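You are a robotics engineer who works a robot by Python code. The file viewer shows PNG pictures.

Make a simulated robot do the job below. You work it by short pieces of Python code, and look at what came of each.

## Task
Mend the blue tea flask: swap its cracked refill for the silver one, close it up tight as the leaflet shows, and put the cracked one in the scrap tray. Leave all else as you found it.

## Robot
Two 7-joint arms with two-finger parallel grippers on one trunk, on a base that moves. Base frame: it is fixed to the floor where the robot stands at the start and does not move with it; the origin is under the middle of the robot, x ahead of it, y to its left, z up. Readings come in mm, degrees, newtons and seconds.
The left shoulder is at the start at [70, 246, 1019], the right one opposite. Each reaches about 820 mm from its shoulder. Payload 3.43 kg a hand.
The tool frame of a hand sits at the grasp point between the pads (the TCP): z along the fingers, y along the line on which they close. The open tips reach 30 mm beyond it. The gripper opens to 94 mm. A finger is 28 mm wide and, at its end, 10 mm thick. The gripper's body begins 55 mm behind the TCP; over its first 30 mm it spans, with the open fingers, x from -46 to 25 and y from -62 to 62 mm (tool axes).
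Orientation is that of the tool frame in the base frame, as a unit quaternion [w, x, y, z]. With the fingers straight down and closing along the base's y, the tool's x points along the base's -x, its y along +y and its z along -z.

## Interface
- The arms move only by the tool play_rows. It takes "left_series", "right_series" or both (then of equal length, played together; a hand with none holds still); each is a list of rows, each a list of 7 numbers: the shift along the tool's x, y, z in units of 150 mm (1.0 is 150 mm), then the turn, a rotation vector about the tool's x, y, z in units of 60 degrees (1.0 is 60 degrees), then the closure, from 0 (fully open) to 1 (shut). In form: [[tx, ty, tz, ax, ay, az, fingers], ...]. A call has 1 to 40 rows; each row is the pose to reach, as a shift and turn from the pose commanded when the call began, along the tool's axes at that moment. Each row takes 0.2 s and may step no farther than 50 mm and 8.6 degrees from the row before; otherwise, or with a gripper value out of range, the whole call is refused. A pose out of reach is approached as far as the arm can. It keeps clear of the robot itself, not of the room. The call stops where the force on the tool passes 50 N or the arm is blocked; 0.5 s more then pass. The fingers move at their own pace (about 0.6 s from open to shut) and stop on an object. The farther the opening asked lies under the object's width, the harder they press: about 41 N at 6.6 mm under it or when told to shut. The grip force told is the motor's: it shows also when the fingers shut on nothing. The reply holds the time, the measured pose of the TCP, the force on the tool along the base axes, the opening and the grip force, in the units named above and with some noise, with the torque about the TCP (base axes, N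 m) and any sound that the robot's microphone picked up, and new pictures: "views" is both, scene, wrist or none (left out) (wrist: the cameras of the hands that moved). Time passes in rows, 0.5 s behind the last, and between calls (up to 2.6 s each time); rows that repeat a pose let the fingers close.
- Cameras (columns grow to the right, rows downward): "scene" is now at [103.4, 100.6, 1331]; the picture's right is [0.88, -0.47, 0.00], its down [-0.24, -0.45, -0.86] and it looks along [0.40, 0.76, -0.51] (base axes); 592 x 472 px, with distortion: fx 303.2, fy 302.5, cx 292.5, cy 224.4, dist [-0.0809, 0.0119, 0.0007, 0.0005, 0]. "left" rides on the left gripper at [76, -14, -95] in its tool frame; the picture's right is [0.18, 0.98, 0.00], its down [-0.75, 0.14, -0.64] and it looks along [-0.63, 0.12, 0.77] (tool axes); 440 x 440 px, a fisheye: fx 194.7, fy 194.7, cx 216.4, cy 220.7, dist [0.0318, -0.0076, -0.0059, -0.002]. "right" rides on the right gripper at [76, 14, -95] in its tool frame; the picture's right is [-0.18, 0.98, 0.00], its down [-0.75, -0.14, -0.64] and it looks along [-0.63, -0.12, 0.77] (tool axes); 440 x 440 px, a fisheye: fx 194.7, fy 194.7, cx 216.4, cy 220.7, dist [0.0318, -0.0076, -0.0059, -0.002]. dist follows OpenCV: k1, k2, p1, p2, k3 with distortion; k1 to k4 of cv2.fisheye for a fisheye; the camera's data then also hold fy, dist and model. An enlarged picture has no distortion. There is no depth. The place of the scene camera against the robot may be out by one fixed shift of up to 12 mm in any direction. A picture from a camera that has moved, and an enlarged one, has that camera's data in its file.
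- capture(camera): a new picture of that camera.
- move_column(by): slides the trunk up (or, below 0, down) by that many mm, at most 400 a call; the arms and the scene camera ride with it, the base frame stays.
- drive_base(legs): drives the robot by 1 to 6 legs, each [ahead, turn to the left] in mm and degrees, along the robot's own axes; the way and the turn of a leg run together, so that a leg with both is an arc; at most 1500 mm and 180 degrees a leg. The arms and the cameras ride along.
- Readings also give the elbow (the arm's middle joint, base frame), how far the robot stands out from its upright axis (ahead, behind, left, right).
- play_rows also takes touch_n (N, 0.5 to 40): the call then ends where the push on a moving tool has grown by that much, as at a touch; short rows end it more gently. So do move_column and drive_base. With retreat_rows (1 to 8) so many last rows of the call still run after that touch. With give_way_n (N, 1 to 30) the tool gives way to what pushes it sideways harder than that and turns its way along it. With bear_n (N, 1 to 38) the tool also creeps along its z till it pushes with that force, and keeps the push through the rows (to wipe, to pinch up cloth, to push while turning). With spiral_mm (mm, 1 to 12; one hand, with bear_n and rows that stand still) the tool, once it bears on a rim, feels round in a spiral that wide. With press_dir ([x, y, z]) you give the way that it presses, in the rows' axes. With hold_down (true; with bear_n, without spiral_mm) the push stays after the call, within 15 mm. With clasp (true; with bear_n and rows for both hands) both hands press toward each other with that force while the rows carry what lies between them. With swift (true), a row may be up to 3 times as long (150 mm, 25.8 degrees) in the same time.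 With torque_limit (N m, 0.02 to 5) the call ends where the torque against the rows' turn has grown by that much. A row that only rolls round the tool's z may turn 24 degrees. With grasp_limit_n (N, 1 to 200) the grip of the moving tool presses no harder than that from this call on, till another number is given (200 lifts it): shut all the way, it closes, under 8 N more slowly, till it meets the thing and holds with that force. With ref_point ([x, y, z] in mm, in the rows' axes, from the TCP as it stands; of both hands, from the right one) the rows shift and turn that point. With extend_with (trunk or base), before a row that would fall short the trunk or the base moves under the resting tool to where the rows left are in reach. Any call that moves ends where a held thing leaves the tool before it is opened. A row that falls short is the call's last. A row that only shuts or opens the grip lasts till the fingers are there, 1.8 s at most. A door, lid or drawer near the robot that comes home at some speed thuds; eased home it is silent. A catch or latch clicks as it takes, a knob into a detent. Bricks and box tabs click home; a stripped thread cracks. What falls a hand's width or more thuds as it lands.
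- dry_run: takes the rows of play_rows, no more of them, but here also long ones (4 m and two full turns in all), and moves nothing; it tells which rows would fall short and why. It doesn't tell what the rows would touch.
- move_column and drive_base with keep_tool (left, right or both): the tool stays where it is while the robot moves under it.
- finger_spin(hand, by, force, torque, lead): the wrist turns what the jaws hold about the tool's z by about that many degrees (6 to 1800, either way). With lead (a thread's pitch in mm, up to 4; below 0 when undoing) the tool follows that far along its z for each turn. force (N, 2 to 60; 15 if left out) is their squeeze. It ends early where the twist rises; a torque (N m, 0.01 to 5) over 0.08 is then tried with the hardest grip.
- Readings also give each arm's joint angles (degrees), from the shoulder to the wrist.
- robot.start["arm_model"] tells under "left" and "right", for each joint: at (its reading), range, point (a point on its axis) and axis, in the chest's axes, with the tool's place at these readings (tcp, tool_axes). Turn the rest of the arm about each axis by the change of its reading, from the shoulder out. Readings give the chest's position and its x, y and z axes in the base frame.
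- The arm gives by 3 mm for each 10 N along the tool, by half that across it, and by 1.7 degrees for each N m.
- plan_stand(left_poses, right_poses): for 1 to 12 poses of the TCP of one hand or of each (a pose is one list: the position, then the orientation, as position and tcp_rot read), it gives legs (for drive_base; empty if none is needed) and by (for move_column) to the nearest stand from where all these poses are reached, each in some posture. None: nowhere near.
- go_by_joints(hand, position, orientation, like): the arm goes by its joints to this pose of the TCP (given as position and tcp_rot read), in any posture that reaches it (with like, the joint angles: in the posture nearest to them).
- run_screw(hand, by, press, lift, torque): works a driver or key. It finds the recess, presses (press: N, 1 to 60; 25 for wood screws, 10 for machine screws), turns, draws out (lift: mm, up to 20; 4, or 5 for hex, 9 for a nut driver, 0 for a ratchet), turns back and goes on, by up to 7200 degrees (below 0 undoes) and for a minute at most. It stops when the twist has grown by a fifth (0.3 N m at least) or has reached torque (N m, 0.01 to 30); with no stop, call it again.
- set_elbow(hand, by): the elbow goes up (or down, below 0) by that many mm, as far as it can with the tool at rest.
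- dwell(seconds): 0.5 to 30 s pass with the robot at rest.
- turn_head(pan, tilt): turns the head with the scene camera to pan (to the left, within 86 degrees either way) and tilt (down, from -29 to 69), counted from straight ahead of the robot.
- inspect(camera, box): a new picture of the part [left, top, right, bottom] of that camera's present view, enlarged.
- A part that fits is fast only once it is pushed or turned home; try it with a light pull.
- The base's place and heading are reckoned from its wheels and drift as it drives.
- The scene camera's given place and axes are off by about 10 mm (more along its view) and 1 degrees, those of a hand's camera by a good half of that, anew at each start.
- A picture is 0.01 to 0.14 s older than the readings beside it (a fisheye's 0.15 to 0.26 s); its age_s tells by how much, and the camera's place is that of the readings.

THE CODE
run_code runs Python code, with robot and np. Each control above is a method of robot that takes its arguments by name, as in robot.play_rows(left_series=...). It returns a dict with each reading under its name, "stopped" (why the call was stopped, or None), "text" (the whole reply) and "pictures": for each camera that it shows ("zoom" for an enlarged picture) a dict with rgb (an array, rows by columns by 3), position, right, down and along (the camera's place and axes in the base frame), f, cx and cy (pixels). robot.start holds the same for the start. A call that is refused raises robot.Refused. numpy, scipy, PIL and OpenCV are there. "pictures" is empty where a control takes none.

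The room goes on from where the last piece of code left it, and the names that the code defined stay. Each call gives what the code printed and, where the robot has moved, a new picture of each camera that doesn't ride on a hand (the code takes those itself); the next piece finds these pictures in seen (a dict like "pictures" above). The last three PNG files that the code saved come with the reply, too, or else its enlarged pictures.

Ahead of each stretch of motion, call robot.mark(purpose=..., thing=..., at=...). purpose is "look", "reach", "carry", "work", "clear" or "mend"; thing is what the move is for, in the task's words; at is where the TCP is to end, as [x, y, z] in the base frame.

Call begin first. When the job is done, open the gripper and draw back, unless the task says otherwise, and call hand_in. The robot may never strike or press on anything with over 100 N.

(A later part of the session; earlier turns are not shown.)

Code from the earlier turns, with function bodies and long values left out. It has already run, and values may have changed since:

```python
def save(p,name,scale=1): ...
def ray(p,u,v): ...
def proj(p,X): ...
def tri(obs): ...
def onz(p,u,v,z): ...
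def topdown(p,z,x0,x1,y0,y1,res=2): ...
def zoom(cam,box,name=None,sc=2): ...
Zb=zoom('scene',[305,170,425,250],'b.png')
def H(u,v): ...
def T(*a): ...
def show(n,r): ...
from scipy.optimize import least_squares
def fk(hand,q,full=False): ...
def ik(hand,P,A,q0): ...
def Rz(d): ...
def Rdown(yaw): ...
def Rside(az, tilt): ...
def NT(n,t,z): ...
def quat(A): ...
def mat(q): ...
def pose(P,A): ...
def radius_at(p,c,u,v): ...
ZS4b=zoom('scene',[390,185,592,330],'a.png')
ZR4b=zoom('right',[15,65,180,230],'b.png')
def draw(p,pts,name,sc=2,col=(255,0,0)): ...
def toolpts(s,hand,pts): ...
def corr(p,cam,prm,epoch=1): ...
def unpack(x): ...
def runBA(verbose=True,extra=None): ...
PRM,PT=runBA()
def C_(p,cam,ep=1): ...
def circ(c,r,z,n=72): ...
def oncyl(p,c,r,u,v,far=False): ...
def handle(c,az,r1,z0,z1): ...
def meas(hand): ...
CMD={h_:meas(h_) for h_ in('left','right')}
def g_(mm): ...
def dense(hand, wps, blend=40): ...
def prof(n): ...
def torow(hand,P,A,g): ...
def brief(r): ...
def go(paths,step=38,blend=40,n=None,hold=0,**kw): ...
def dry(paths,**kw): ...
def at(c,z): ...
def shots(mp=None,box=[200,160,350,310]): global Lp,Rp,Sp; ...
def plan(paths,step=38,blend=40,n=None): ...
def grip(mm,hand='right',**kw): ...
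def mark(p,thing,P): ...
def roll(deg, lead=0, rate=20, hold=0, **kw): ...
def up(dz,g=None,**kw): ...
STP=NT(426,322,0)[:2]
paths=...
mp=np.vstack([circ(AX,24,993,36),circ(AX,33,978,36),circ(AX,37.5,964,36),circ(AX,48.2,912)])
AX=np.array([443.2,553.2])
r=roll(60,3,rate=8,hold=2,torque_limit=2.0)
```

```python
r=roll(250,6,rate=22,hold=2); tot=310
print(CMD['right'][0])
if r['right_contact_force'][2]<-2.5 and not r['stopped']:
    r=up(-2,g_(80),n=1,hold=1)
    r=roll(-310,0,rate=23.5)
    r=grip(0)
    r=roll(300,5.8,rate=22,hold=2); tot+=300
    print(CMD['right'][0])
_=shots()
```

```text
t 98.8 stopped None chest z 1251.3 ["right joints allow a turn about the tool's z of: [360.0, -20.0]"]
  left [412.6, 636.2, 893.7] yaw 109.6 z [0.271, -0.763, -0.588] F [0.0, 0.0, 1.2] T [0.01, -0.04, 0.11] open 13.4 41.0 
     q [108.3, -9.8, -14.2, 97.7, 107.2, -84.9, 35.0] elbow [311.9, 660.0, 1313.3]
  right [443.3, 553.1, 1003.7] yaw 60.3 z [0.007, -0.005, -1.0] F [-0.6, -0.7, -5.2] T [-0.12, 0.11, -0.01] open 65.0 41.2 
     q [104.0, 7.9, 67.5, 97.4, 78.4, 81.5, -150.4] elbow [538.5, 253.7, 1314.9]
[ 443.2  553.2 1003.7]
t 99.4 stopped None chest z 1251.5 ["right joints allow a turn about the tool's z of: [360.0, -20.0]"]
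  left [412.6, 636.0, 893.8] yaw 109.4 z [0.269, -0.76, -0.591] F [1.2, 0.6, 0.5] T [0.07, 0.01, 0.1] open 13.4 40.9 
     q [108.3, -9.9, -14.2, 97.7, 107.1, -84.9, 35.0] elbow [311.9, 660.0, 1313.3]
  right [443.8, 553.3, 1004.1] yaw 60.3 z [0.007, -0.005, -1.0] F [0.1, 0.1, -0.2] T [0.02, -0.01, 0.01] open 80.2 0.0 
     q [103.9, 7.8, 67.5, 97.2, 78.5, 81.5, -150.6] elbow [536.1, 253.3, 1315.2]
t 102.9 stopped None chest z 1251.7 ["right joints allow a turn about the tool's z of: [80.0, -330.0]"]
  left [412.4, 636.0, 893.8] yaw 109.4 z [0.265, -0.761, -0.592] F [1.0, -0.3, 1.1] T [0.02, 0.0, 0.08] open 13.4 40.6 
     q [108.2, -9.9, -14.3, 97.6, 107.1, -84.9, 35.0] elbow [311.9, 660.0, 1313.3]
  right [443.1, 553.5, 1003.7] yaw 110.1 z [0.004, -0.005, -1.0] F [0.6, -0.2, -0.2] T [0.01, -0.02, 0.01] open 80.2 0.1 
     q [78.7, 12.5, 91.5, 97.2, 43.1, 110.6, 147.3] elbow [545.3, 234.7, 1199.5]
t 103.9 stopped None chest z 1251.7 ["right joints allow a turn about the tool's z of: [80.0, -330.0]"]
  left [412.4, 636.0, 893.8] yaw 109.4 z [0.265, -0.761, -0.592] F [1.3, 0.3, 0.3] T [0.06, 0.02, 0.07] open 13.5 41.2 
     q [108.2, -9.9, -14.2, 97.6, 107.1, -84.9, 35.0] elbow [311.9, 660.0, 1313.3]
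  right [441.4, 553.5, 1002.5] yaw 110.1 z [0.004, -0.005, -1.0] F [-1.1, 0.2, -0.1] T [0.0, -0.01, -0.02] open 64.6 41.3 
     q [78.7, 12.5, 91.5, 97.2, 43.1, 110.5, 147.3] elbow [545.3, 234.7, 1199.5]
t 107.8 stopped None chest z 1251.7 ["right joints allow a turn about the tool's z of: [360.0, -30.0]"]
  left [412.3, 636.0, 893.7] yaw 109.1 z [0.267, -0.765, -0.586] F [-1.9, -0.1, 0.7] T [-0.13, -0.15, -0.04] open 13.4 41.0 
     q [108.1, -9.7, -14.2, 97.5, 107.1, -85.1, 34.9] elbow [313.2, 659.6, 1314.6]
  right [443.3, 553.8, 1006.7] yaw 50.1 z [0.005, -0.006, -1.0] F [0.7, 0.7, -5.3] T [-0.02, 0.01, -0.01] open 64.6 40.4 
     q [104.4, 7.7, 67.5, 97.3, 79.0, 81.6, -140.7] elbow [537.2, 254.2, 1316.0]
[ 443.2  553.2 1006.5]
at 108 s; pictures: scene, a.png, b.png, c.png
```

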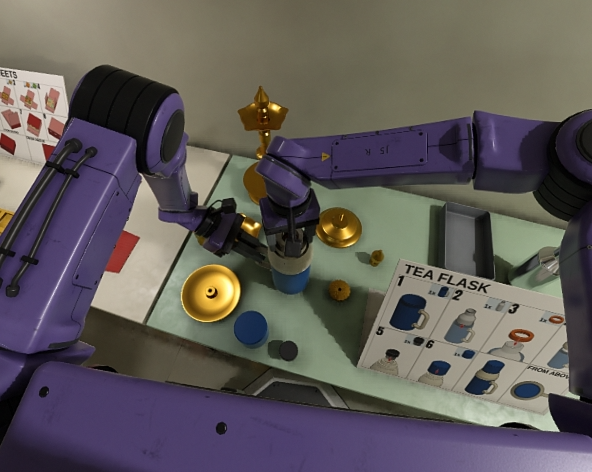

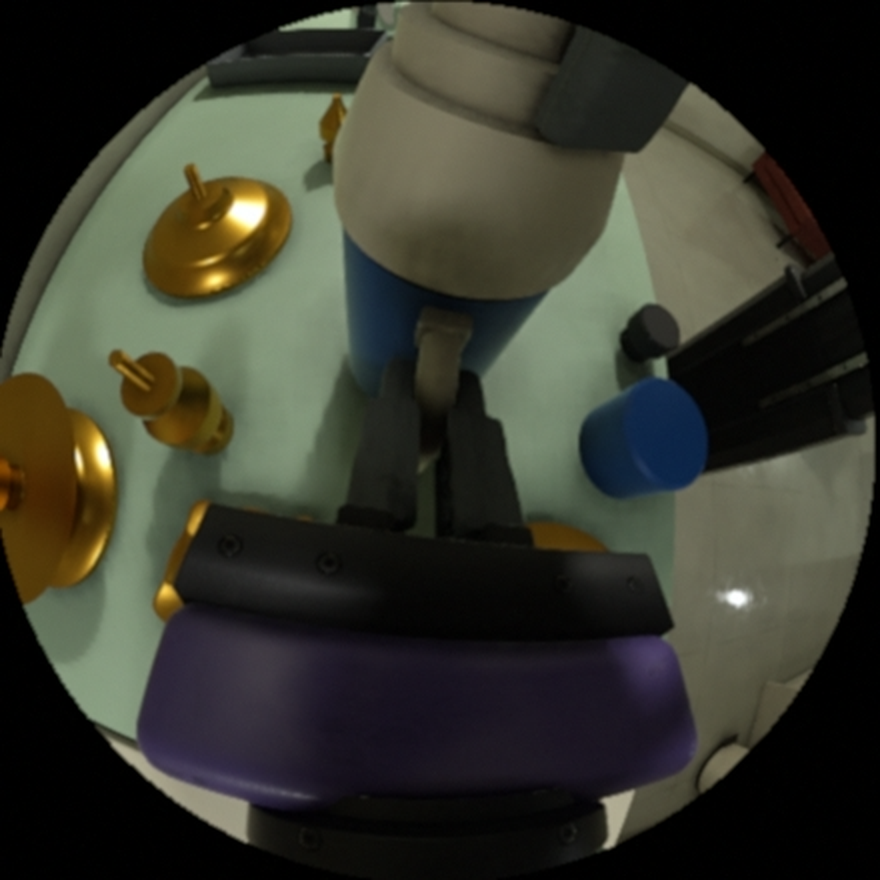

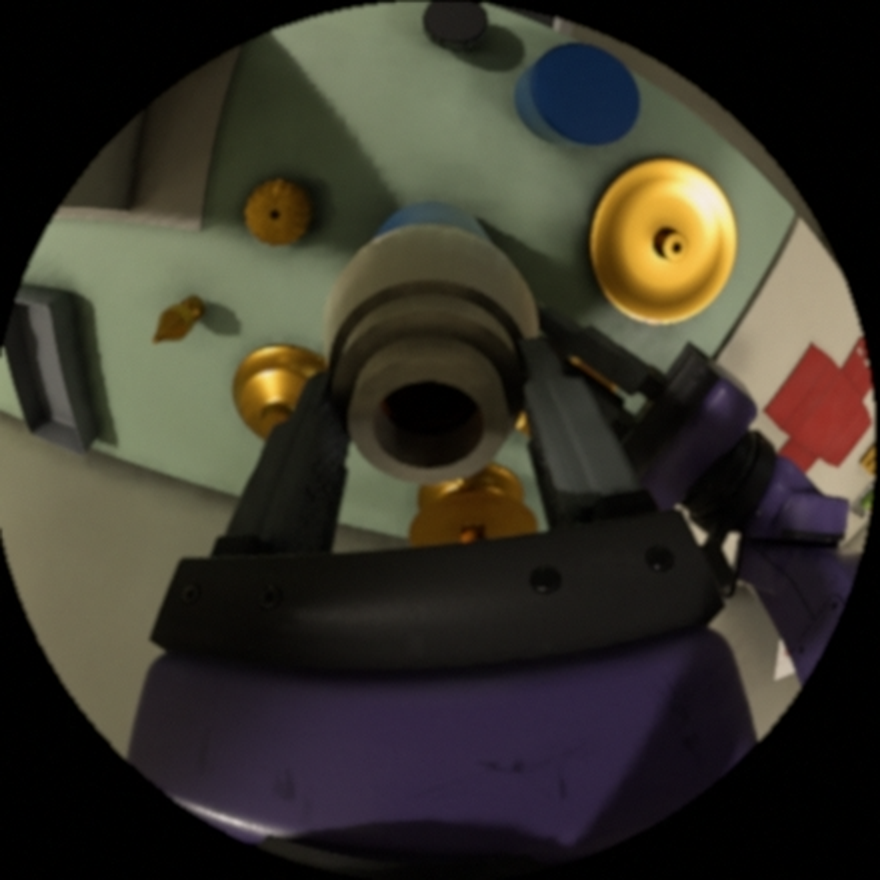

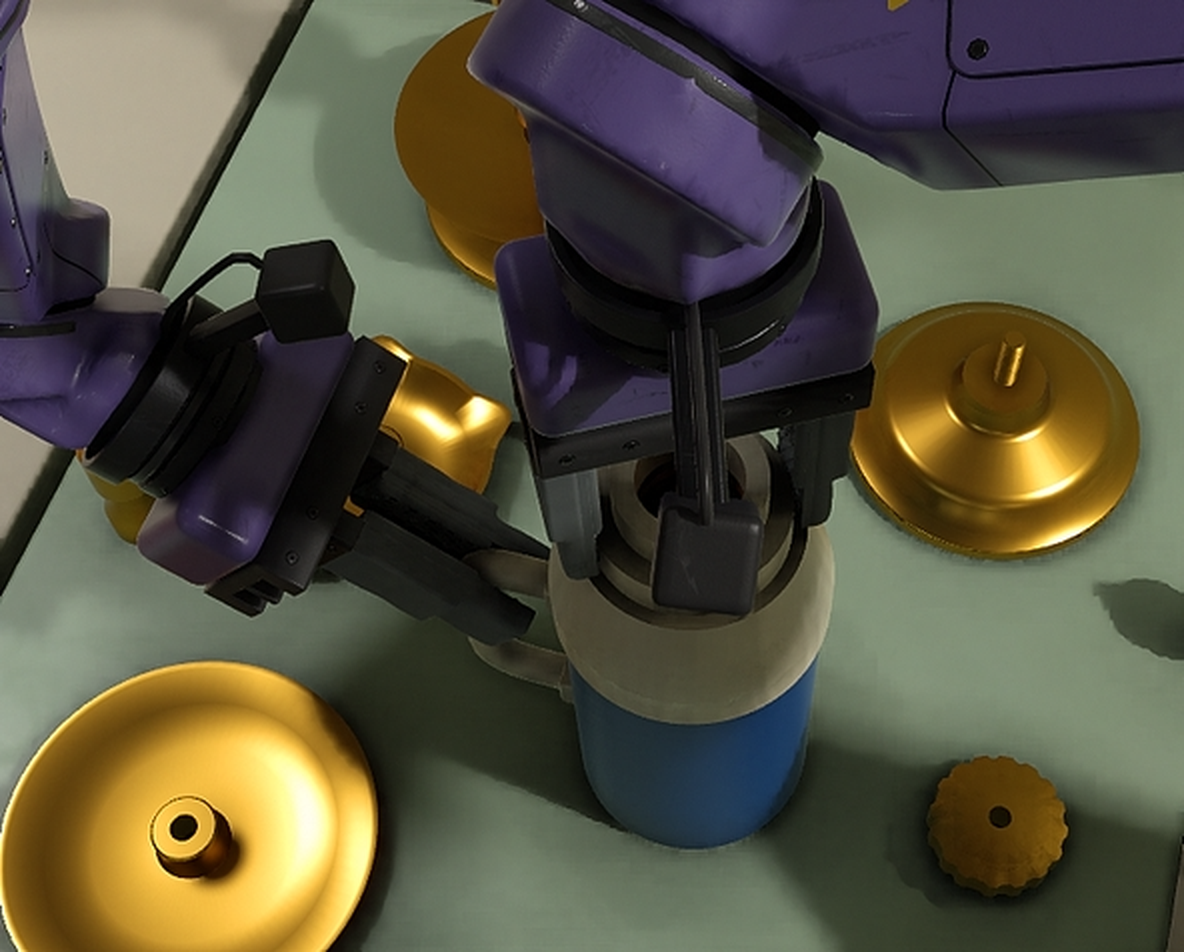

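```python
for i in range(2):
    if r['right_contact_force'][2]<-3 and not r['stopped']:
        r=up(-2.3,g_(80),n=1,hold=1)
        r=roll(-300,0,rate=23.5)
        r=grip(0)
        r=roll(300,5.8,rate=22,hold=2); tot+=300
        print(CMD['right'][0],tot)
_=shots()
```

```text
t 108.6 stopped None chest z 1251.8 ["right joints allow a turn about the tool's z of: [360.0, -30.0]"]
  left [412.4, 635.9, 893.7] yaw 109.4 z [0.268, -0.763, -0.589] F [0.7, -0.9, 1.8] T [0.06, 0.01, 0.05] open 13.4 41.7 
     q [108.2, -9.9, -14.2, 97.6, 107.1, -84.9, 35.0] elbow [314.3, 659.2, 1315.1]
  right [442.8, 554.6, 1005.5] yaw 50.1 z [0.005, -0.006, -1.0] F [-0.3, -0.1, -0.5] T [0.01, 0.0, -0.01] open 79.5 0.0 
     q [104.3, 7.6, 67.5, 97.1, 79.0, 81.5, -140.8] elbow [537.2, 254.2, 1316.0]
t 112.4 stopped None chest z 1251.1 ["right joints allow a turn about the tool's z of: [70.0, -330.0]"]
  left [412.3, 635.9, 893.8] yaw 109.5 z [0.267, -0.763, -0.588] F [1.1, 0.6, 0.2] T [0.07, -0.02, -0.01] open 13.4 41.2 
     q [108.3, -10.0, -14.3, 97.7, 107.1, -85.0, 35.1] elbow [314.3, 659.2, 1315.1]
  right [442.6, 554.1, 1005.8] yaw 110.0 z [0.004, -0.005, -1.0] F [-0.4, 0.0, 0.6] T [0.0, -0.02, -0.02] open 79.5 0.0 
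     q [80.2, 12.5, 90.6, 97.3, 44.9, 109.6, 148.0] elbow [545.8, 239.7, 1203.0]
t 113.3 stopped None chest z 1251.0 ["right joints allow a turn about the tool's z of: [70.0, -330.0]"]
  left [412.4, 636.0, 893.8] yaw 109.7 z [0.268, -0.762, -0.59] F [1.6, 0.6, 0.9] T [0.02, 0.03, 0.08] open 13.5 40.9 
     q [108.3, -10.0, -14.3, 97.7, 107.1, -84.9, 35.1] elbow [314.3, 659.2, 1315.1]
  right [443.5, 552.6, 1005.5] yaw 110.1 z [0.002, -0.004, -1.0] F [-0.7, -0.9, 0.3] T [-0.02, 0.0, -0.03] open 64.7 40.6 
     q [80.2, 12.5, 90.6, 97.3, 44.9, 109.6, 148.0] elbow [545.8, 239.7, 1203.0]
t 117.4 stopped None chest z 1251.2 ["right joints allow a turn about the tool's z of: [360.0, -30.0]"]
  left [412.4, 636.2, 893.7] yaw 109.1 z [0.267, -0.765, -0.586] F [0.8, -0.1, 1.2] T [-0.06, -0.05, 0.0] open 13.4 41.0 
     q [108.2, -9.8, -14.2, 97.6, 107.1, -85.1, 35.0] elbow [314.3, 659.2, 1315.1]
  right [442.6, 553.6, 1009.8] yaw 50.3 z [0.004, -0.005, -1.0] F [-0.9, -0.6, -4.6] T [-0.04, 0.05, 0.0] open 64.7 41.1 
     q [104.4, 8.1, 68.0, 97.5, 78.8, 82.1, -140.9] elbow [537.8, 250.5, 1313.3]
[ 443.2  553.2 1009. ] 910
t 118.1 stopped None chest z 1251.3 ["right joints allow a turn about the tool's z of: [360.0, -30.0]"]
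  left [412.5, 636.0, 893.7] yaw 109.4 z [0.268, -0.763, -0.589] F [-0.3, -0.9, 1.7] T [0.05, -0.04, 0.05] open 13.4 40.4 
     q [108.3, -9.9, -14.3, 97.7, 107.1, -85.0, 35.1] elbow [314.3, 659.2, 1315.1]
  right [441.6, 553.6, 1007.9] yaw 50.2 z [0.009, -0.0, -1.0] F [1.0, -0.5, 0.5] T [0.0, -0.05, -0.01] open 79.9 0.1 
     q [104.4, 8.1, 67.9, 97.7, 78.4, 81.8, -140.3] elbow [537.8, 250.5, 1313.3]
t 121.7 stopped None chest z 1251.5 ["right joints allow a turn about the tool's z of: [70.0, -330.0]"]
  left [412.4, 636.0, 893.8] yaw 109.5 z [0.267, -0.762, -0.59] F [0.4, -0.2, 0.0] T [0.04, 0.05, 0.08] open 13.4 40.8 
     q [108.2, -9.9, -14.3, 97.6, 107.1, -84.9, 35.1] elbow [314.3, 659.2, 1315.1]
  right [443.2, 553.8, 1006.9] yaw 110.0 z [0.006, -0.002, -1.0] F [-0.7, 0.0, 0.0] T [0.0, -0.01, -0.03] open 79.9 0.1 
     q [80.9, 12.6, 90.3, 97.4, 45.7, 109.1, 148.3] elbow [548.0, 235.1, 1204.3]
t 122.7 stopped None chest z 1251.5 ["right joints allow a turn about the tool's z of: [70.0, -330.0]"]
  left [412.4, 636.0, 893.8] yaw 109.5 z [0.267, -0.762, -0.59] F [1.5, -0.2, 1.1] T [0.0, 0.01, 0.08] open 13.5 41.3 
     q [108.3, -9.9, -14.3, 97.6, 107.1, -84.9, 35.1] elbow [314.3, 659.2, 1315.1]
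  right [442.3, 553.5, 1007.4] yaw 110.2 z [0.006, -0.002, -1.0] F [-0.1, 0.4, -0.2] T [0.01, 0.01, 0.04] open 64.0 40.7 
     q [80.8, 12.6, 90.3, 97.5, 45.7, 109.1, 148.4] elbow [548.0, 235.1, 1204.3]
t 126.6 stopped None chest z 1251.5 ["right joints allow a turn about the tool's z of: [360.0, -30.0]"]
  left [412.2, 636.1, 893.8] yaw 109.4 z [0.265, -0.761, -0.592] F [0.1, 0.2, 0.4] T [0.04, 0.01, -0.01] open 13.5 40.6 
     q [108.3, -10.0, -14.3, 97.6, 107.1, -84.9, 35.1] elbow [314.3, 659.2, 1315.1]
  right [441.2, 554.3, 1011.3] yaw 50.4 z [0.006, 0.001, -1.0] F [0.1, 0.1, -1.0] T [0.01, -0.01, -0.01] open 64.0 40.5 
     q [104.8, 8.3, 68.2, 97.8, 78.8, 82.0, -140.8] elbow [534.1, 253.6, 1314.0]
[ 443.2  553.2 1011.6] 1210
at 127 s; pictures: scene, a.png, b.png, c.png
```

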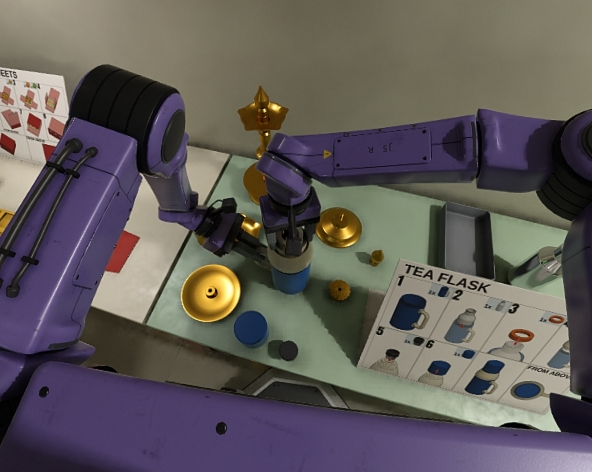

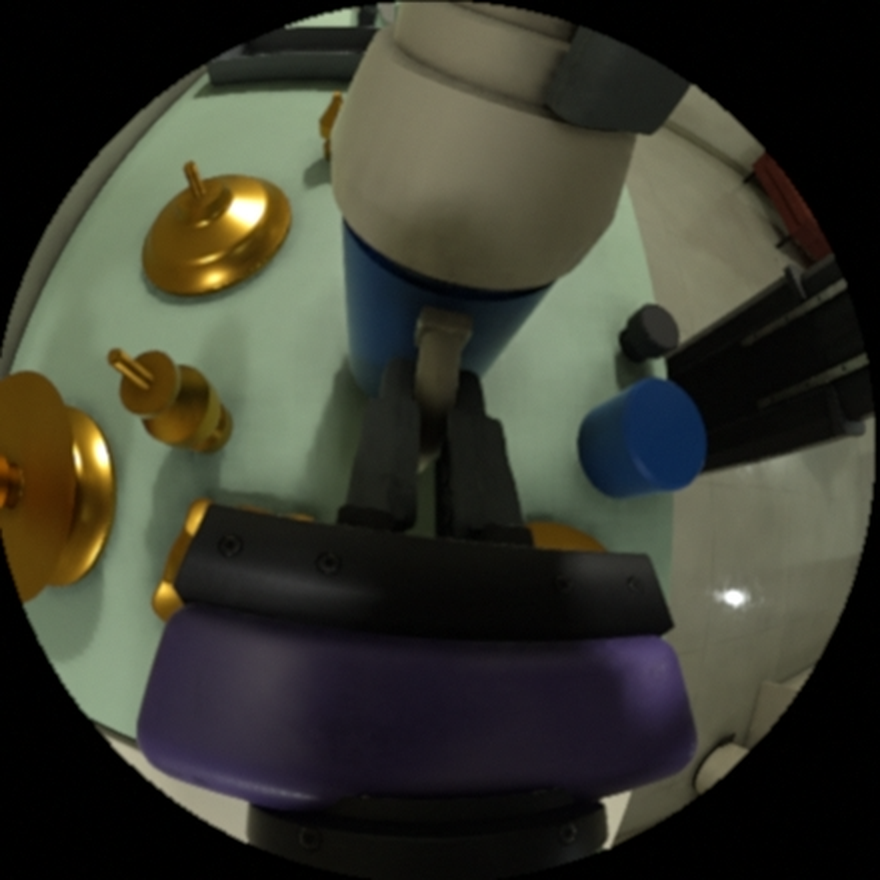

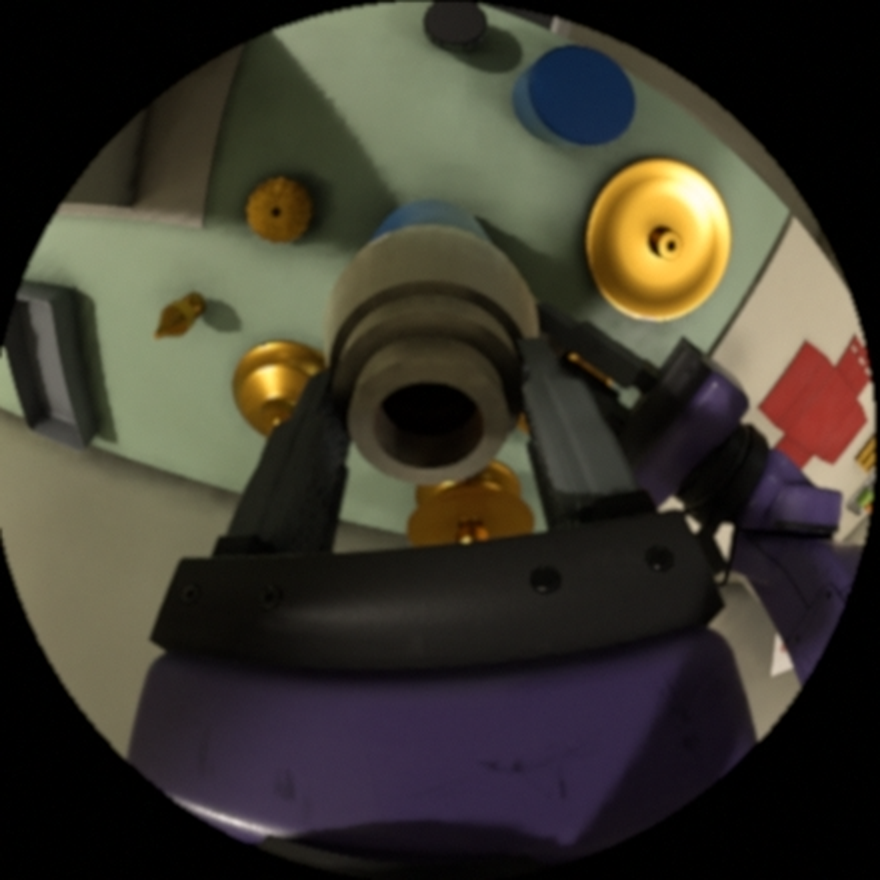

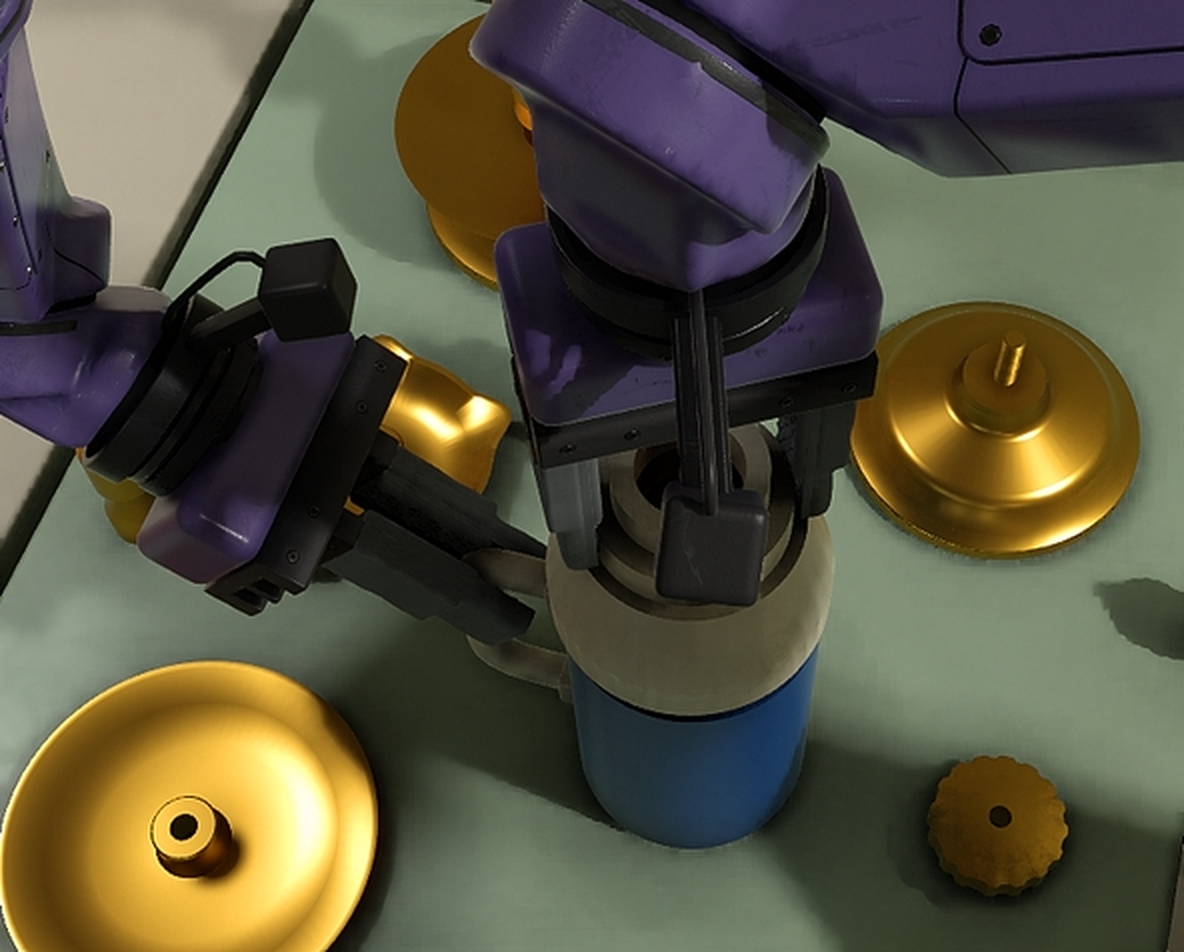

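```python
SH=NT(484,263,0)[:2]
REF_Lfree=Lp; REF_Rfree=Rp
mark('carry','flask shoulder',at(SH,864))
r=up(14,step=4,touch_n=5)
if not r['stopped']:
    paths={'right':[(at(AX,1112),Rdown(42),1),(NT(495,305,1100),Rdown(24),1),(at(SH,970),Rdown(20),1),(at(SH,876),Rdown(20),1)]}
    r=dry(paths,blend=30)
    if 'every row is in reach' in r['text']:
        r=go(paths,blend=30,step=34)
        if not r['stopped']:
            r=go({'right':[(at(SH,855),Rdown(20),1)]},step=3,touch_n=3)
_=shots(box=[240,205,340,305])
```

```text
t 128.1 stopped None chest z 1251.5 ["right joints allow a turn about the tool's z of: [360.0, -30.0]"]
  left [412.2, 636.1, 893.8] yaw 109.4 z [0.265, -0.761, -0.592] F [1.2, 0.9, 1.0] T [0.03, 0.0, 0.01] open 13.4 40.9 
     q [108.2, -10.0, -14.3, 97.6, 107.1, -84.9, 35.1] elbow [314.3, 659.2, 1315.1]
  right [441.7, 553.7, 1026.0] yaw 50.2 z [0.005, -0.002, -1.0] F [-0.2, 0.0, -0.2] T [0.01, 0.0, -0.03] open 64.0 41.1 
     q [106.3, 8.8, 69.1, 98.3, 79.8, 83.4, -141.4] elbow [536.5, 250.8, 1324.3]
[15]
every row is in reach
t 131.7 stopped None chest z 1252.0 ["right joints allow a turn about the tool's z of: [360.0, -110.0]"]
  left [412.2, 636.2, 893.8] yaw 109.4 z [0.265, -0.761, -0.592] F [-0.3, 1.8, 2.5] T [0.07, -0.02, 0.03] open 13.4 40.8 
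     q [108.2, -10.0, -14.3, 97.5, 107.0, -85.0, 35.1] elbow [314.3, 659.2, 1315.1]
  right [365.6, 411.4, 875.8] yaw 20.0 z [0.004, -0.001, -1.0] F [0.8, -0.6, 0.1] T [0.04, -0.03, -0.01] open 64.0 40.6 
     q [93.5, 17.2, 52.3, 123.9, 51.5, 68.7, -79.2] elbow [560.3, 206.9, 1249.2]
t 133.7 stopped stopped in row 7 (right hand): the force on the tool changed by as much as was asked; the commanded pose now lies on the row's line, as far along as the tool got chest z 1252.0 ["right joints allow a turn about the tool's z of: [360.0, -120.0]", "stopped in row 7 (right hand): the force on the tool changed by as much as was asked; the commanded pose now lies on the row's line, as far along as the tool got"]
  left [412.1, 636.2, 893.8] yaw 109.4 z [0.265, -0.761, -0.592] F [-1.3, 0.6, 1.4] T [0.08, 0.1, 0.03] open 13.4 40.8 
     q [108.2, -10.0, -14.3, 97.6, 107.0, -85.0, 35.1] elbow [314.3, 659.2, 1315.1]
  right [367.8, 411.2, 866.2] yaw 20.0 z [0.002, -0.002, -1.0] F [0.4, 0.0, 1.1] T [-0.02, 0.06, 0.04] open 64.0 41.0 
     q [92.1, 16.6, 51.5, 122.4, 50.7, 67.7, -78.9] elbow [559.4, 212.4, 1244.4]
at 134 s; pictures: scene, a.png, b.png, c.png
```

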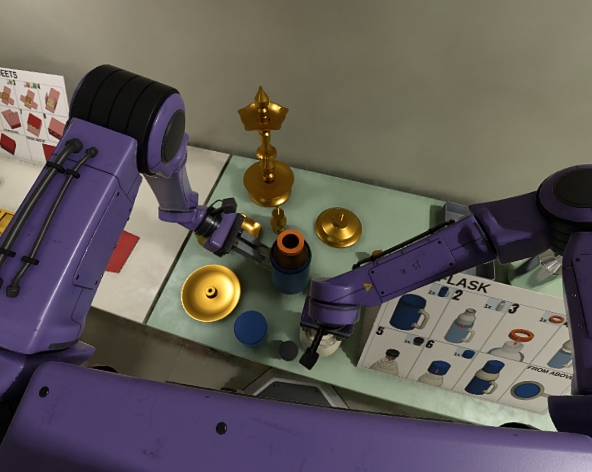

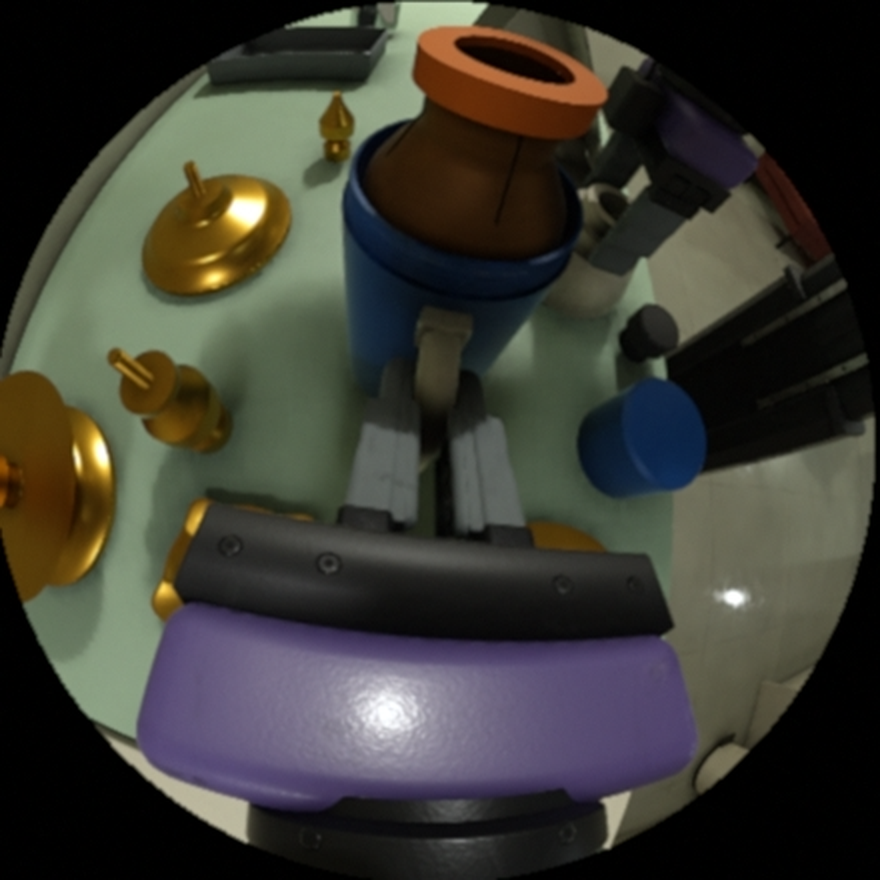

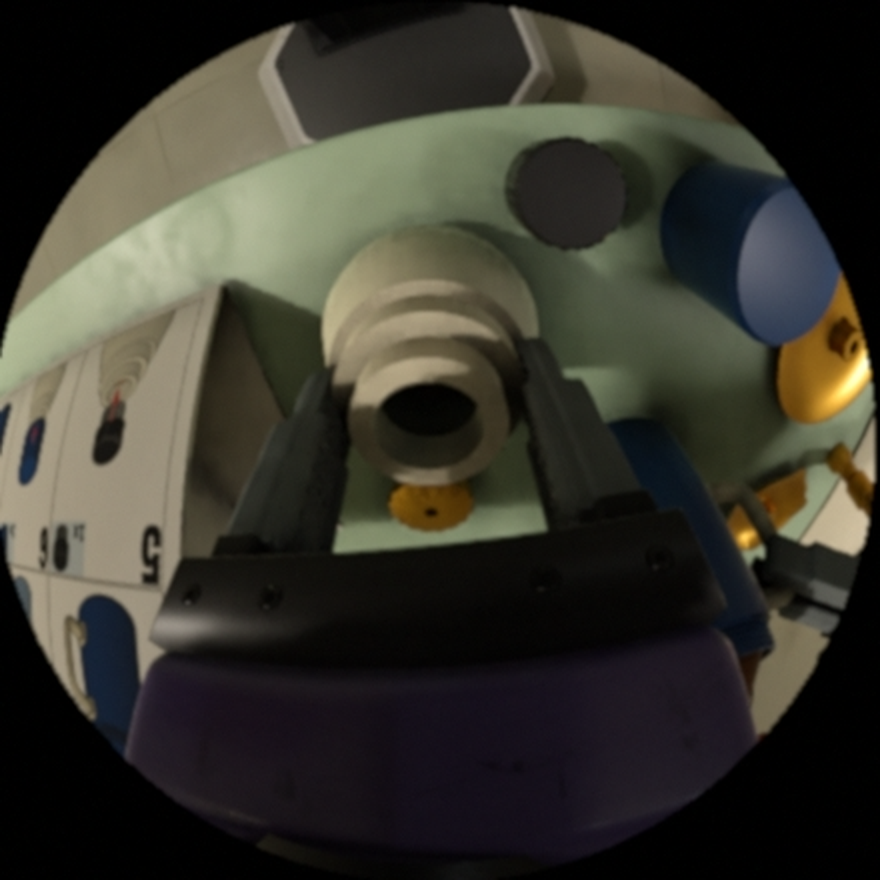

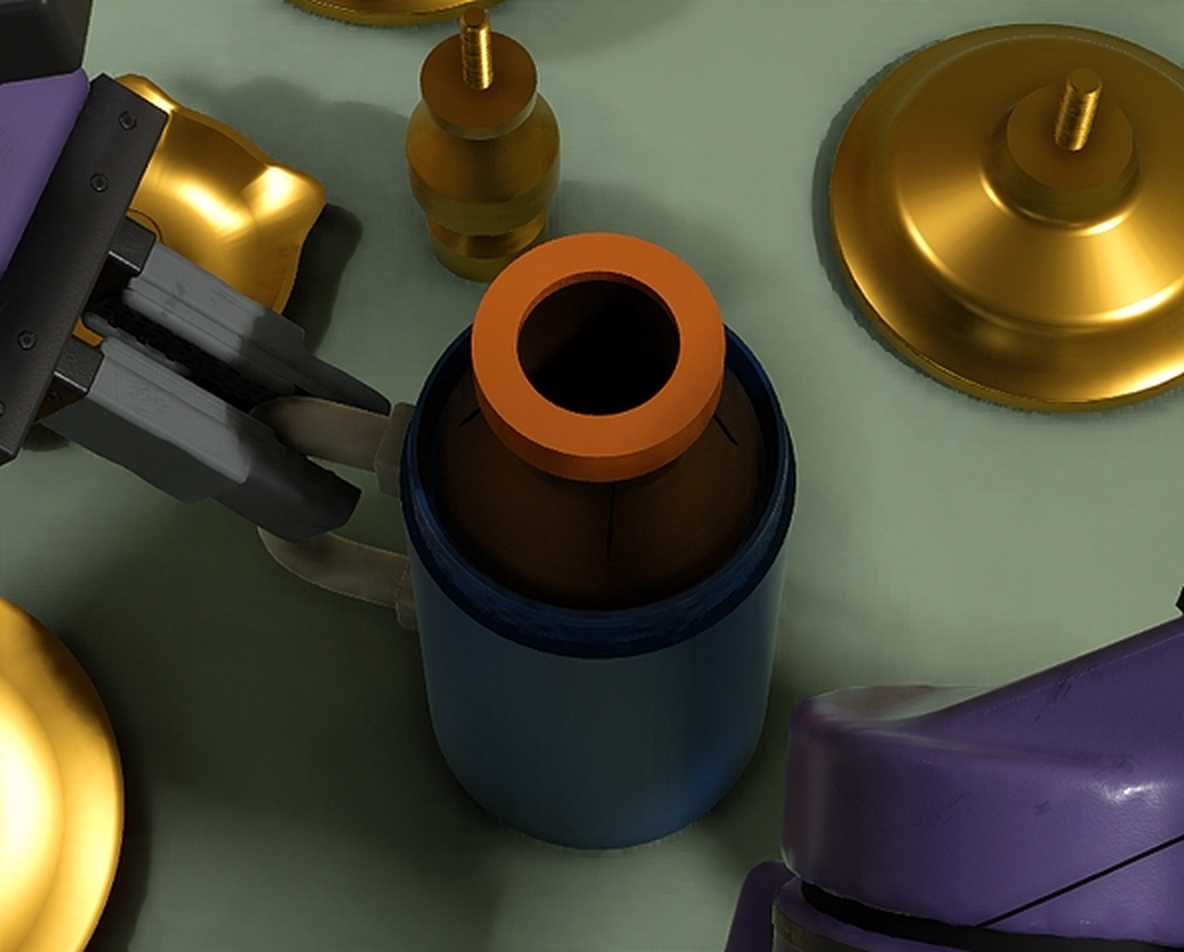

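```python
SHP=CMD['right'][0].copy()
REF_Lring=Lp; REF_Sring=Sp
def fitcirc(sets,c0,r0,z0,fix=()):
    # sets: [(pic,[(u,v) at 2x])]; horizontal circle
    def res(x):
        out=[]
        for p,pts in sets:
            for u,v in pts:
                X=onz(p,*H(u,v),x[3]); out.append(np.hypot(*(X[:2]-x[:2]))-x[2])
        x0=[c0[0],c0[1],r0,z0]
        return out+[100*(x[i]-x0[i]) for i in fix]
    s=least_squares(res,[c0[0],c0[1],r0,z0]); return s.x,np.round(np.sqrt(np.mean(s.fun**2)),2)
print('ring top outer',fitcirc([(Sp,[(472,345),(725,345),(598,233),(598,457)]),(Lp,[(416,45),(607,95),(460,27),(560,107),(500,92)])],AX,25,975))
print('ring top inner',fitcirc([(Sp,[(517,343),(680,343),(598,271),(598,415)]),(Lp,[(455,43),(573,76),(485,36),(540,81)])],AX,16,975))
print('body step',fitcirc([(Sp,[(400,490),(796,490),(598,658)]),(Lp,[(343,205),(480,297),(560,272),(400,272)])],AX,46,910))
mp=np.vstack([circ(AX,26,974,36),circ(AX,26,964,36),circ(AX,20,950,36),circ(AX,43,924),circ(AX,46,911)])
draw(Sp,mp,'a.png'); draw(Lp,mp,'b.png')
cb=C_(ZS4b,'scene'); cb0=C_(Zb,'scene',0); cbr=C_(ZR4b,'right')
print('new refill top',fitcirc([(cb,[(981,420),(1104,455),(1020,385),(1065,487)]),(cb0,[(916,372),(1080,390),(985,326),(1010,436)])],PT['refill'],20,958))
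RF=PT['refill']
print('body r',radius_at(cb,RF,760,470),radius_at(cb,RF,940,618),radius_at(cb0,RF,790,555),radius_at(cb0,RF,1062,595))
print('neck base z',oncyl(cb0,RF,20,970,499),'cone base',oncyl(cb,RF,38,880,535))
```

```text
ring top outer (array([443.3, 553.6,  27.5, 975.4]), np.float64(0.56))
ring top inner (array([443.3, 553.1,  17. , 976.5]), np.float64(0.6))
body step (array([443. , 552.4,  45.7, 914.9]), np.float64(0.94))
new refill top (array([790.9,  47.1,  22.1, 956.8]), np.float64(0.28))
body r 40.26336498755219 -44.18996800035972 36.607601405602004 -39.191079735456746
neck base z [771.2  42.  929.4] cone base [755.2  61.6 904.1]
at 134 s; pictures: a.png, b.png
```

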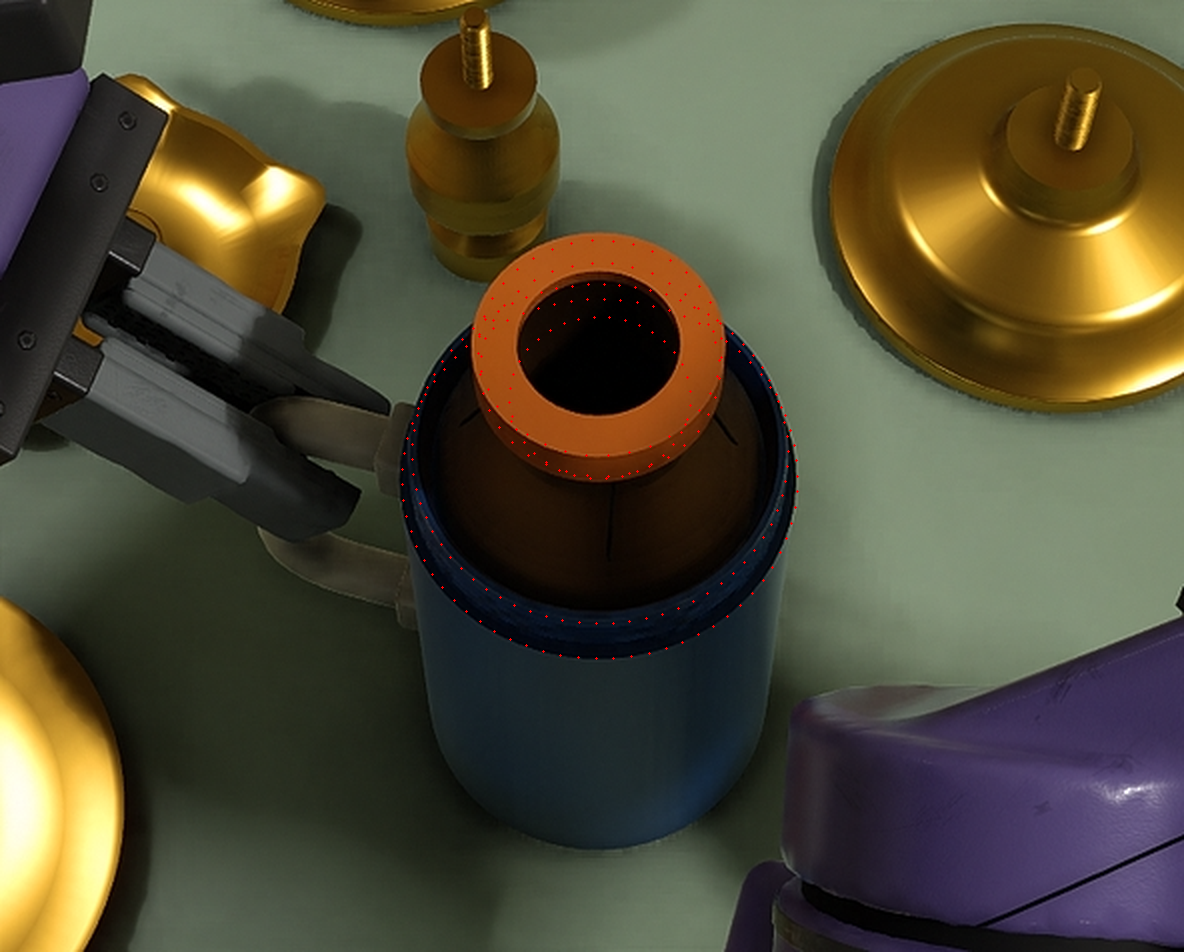

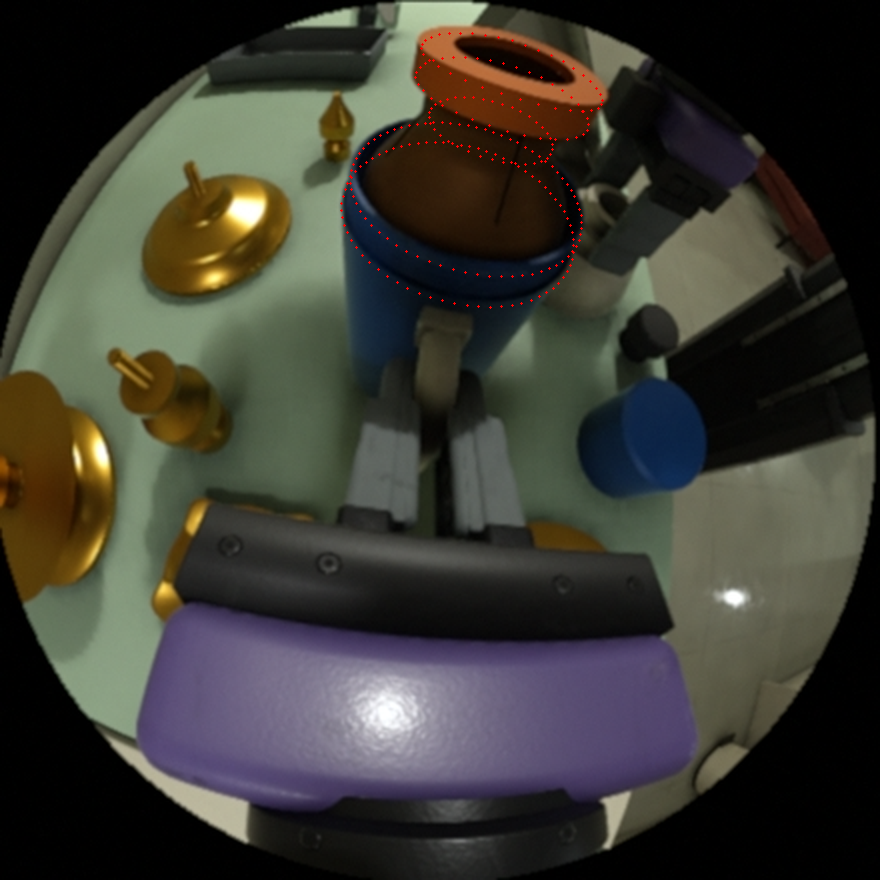

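```python
mark('clear','flask shoulder',at(SH,930))
r=grip(78)
paths={'right':[(at(SH,940),Rdown(20),g_(78)),(NT(500,300,1045),Rdown(20),g_(74)),(at(AX,1050),Rdown(20),g_(70)),(at(AX,998),Rdown(20),g_(70))]}
mark('reach','orange sealing ring',at(AX,998))
r=go(paths,blend=25,step=34)
r=grip(0,grasp_limit_n=18)
_=shots(box=[240,205,340,305])
```

```text
t 134.2 stopped None chest z 1252.0 ["right joints allow a turn about the tool's z of: [360.0, -120.0]"]
  left [412.1, 636.2, 893.8] yaw 109.4 z [0.265, -0.761, -0.592] F [0.5, 0.3, 1.0] T [0.02, 0.05, 0.0] open 13.4 41.0 
     q [108.2, -10.0, -14.3, 97.6, 107.0, -84.9, 35.1] elbow [314.3, 659.2, 1315.1]
  right [367.9, 411.2, 866.0] yaw 20.0 z [0.002, -0.002, -1.0] F [0.2, 0.0, 0.1] T [0.02, 0.03, 0.05] open 77.9 0.0 
     q [92.1, 16.6, 51.5, 122.3, 50.7, 67.7, -79.0] elbow [559.4, 212.4, 1244.4]
t 137.5 stopped None chest z 1252.0 ["right joints allow a turn about the tool's z of: [350.0, -60.0]"]
  left [412.1, 636.1, 893.8] yaw 109.4 z [0.265, -0.761, -0.592] F [0.7, 0.2, 0.9] T [0.05, 0.08, 0.04] open 13.4 41.1 
     q [108.2, -10.0, -14.3, 97.6, 107.0, -85.0, 35.1] elbow [314.3, 659.2, 1315.1]
  right [441.5, 552.8, 996.9] yaw 20.0 z [0.002, -0.002, -1.0] F [0.1, 0.1, 0.3] T [-0.02, -0.03, 0.02] open 68.9 0.0 
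     q [103.4, 7.7, 67.1, 97.3, 78.4, 80.5, -109.8] elbow [536.9, 259.1, 1309.9]
t 138.7 stopped None chest z 1252.0 ["right joints allow a turn about the tool's z of: [350.0, -60.0]"]
  left [412.1, 636.2, 893.8] yaw 109.5 z [0.266, -0.763, -0.589] F [0.7, -0.1, 1.8] T [0.07, 0.03, -0.01] open 13.4 41.3 
     q [108.2, -9.9, -14.3, 97.6, 107.0, -85.0, 35.1] elbow [314.3, 659.2, 1315.1]
  right [442.0, 552.9, 996.4] yaw 20.0 z [0.002, -0.002, -1.0] F [-0.1, 0.0, 0.6] T [0.01, 0.0, 0.0] open 53.7 16.3 
     q [103.3, 7.7, 67.0, 97.2, 78.3, 80.5, -109.9] elbow [536.9, 259.1, 1309.9]
at 139 s; pictures: scene, a.png, b.png, c.png
```

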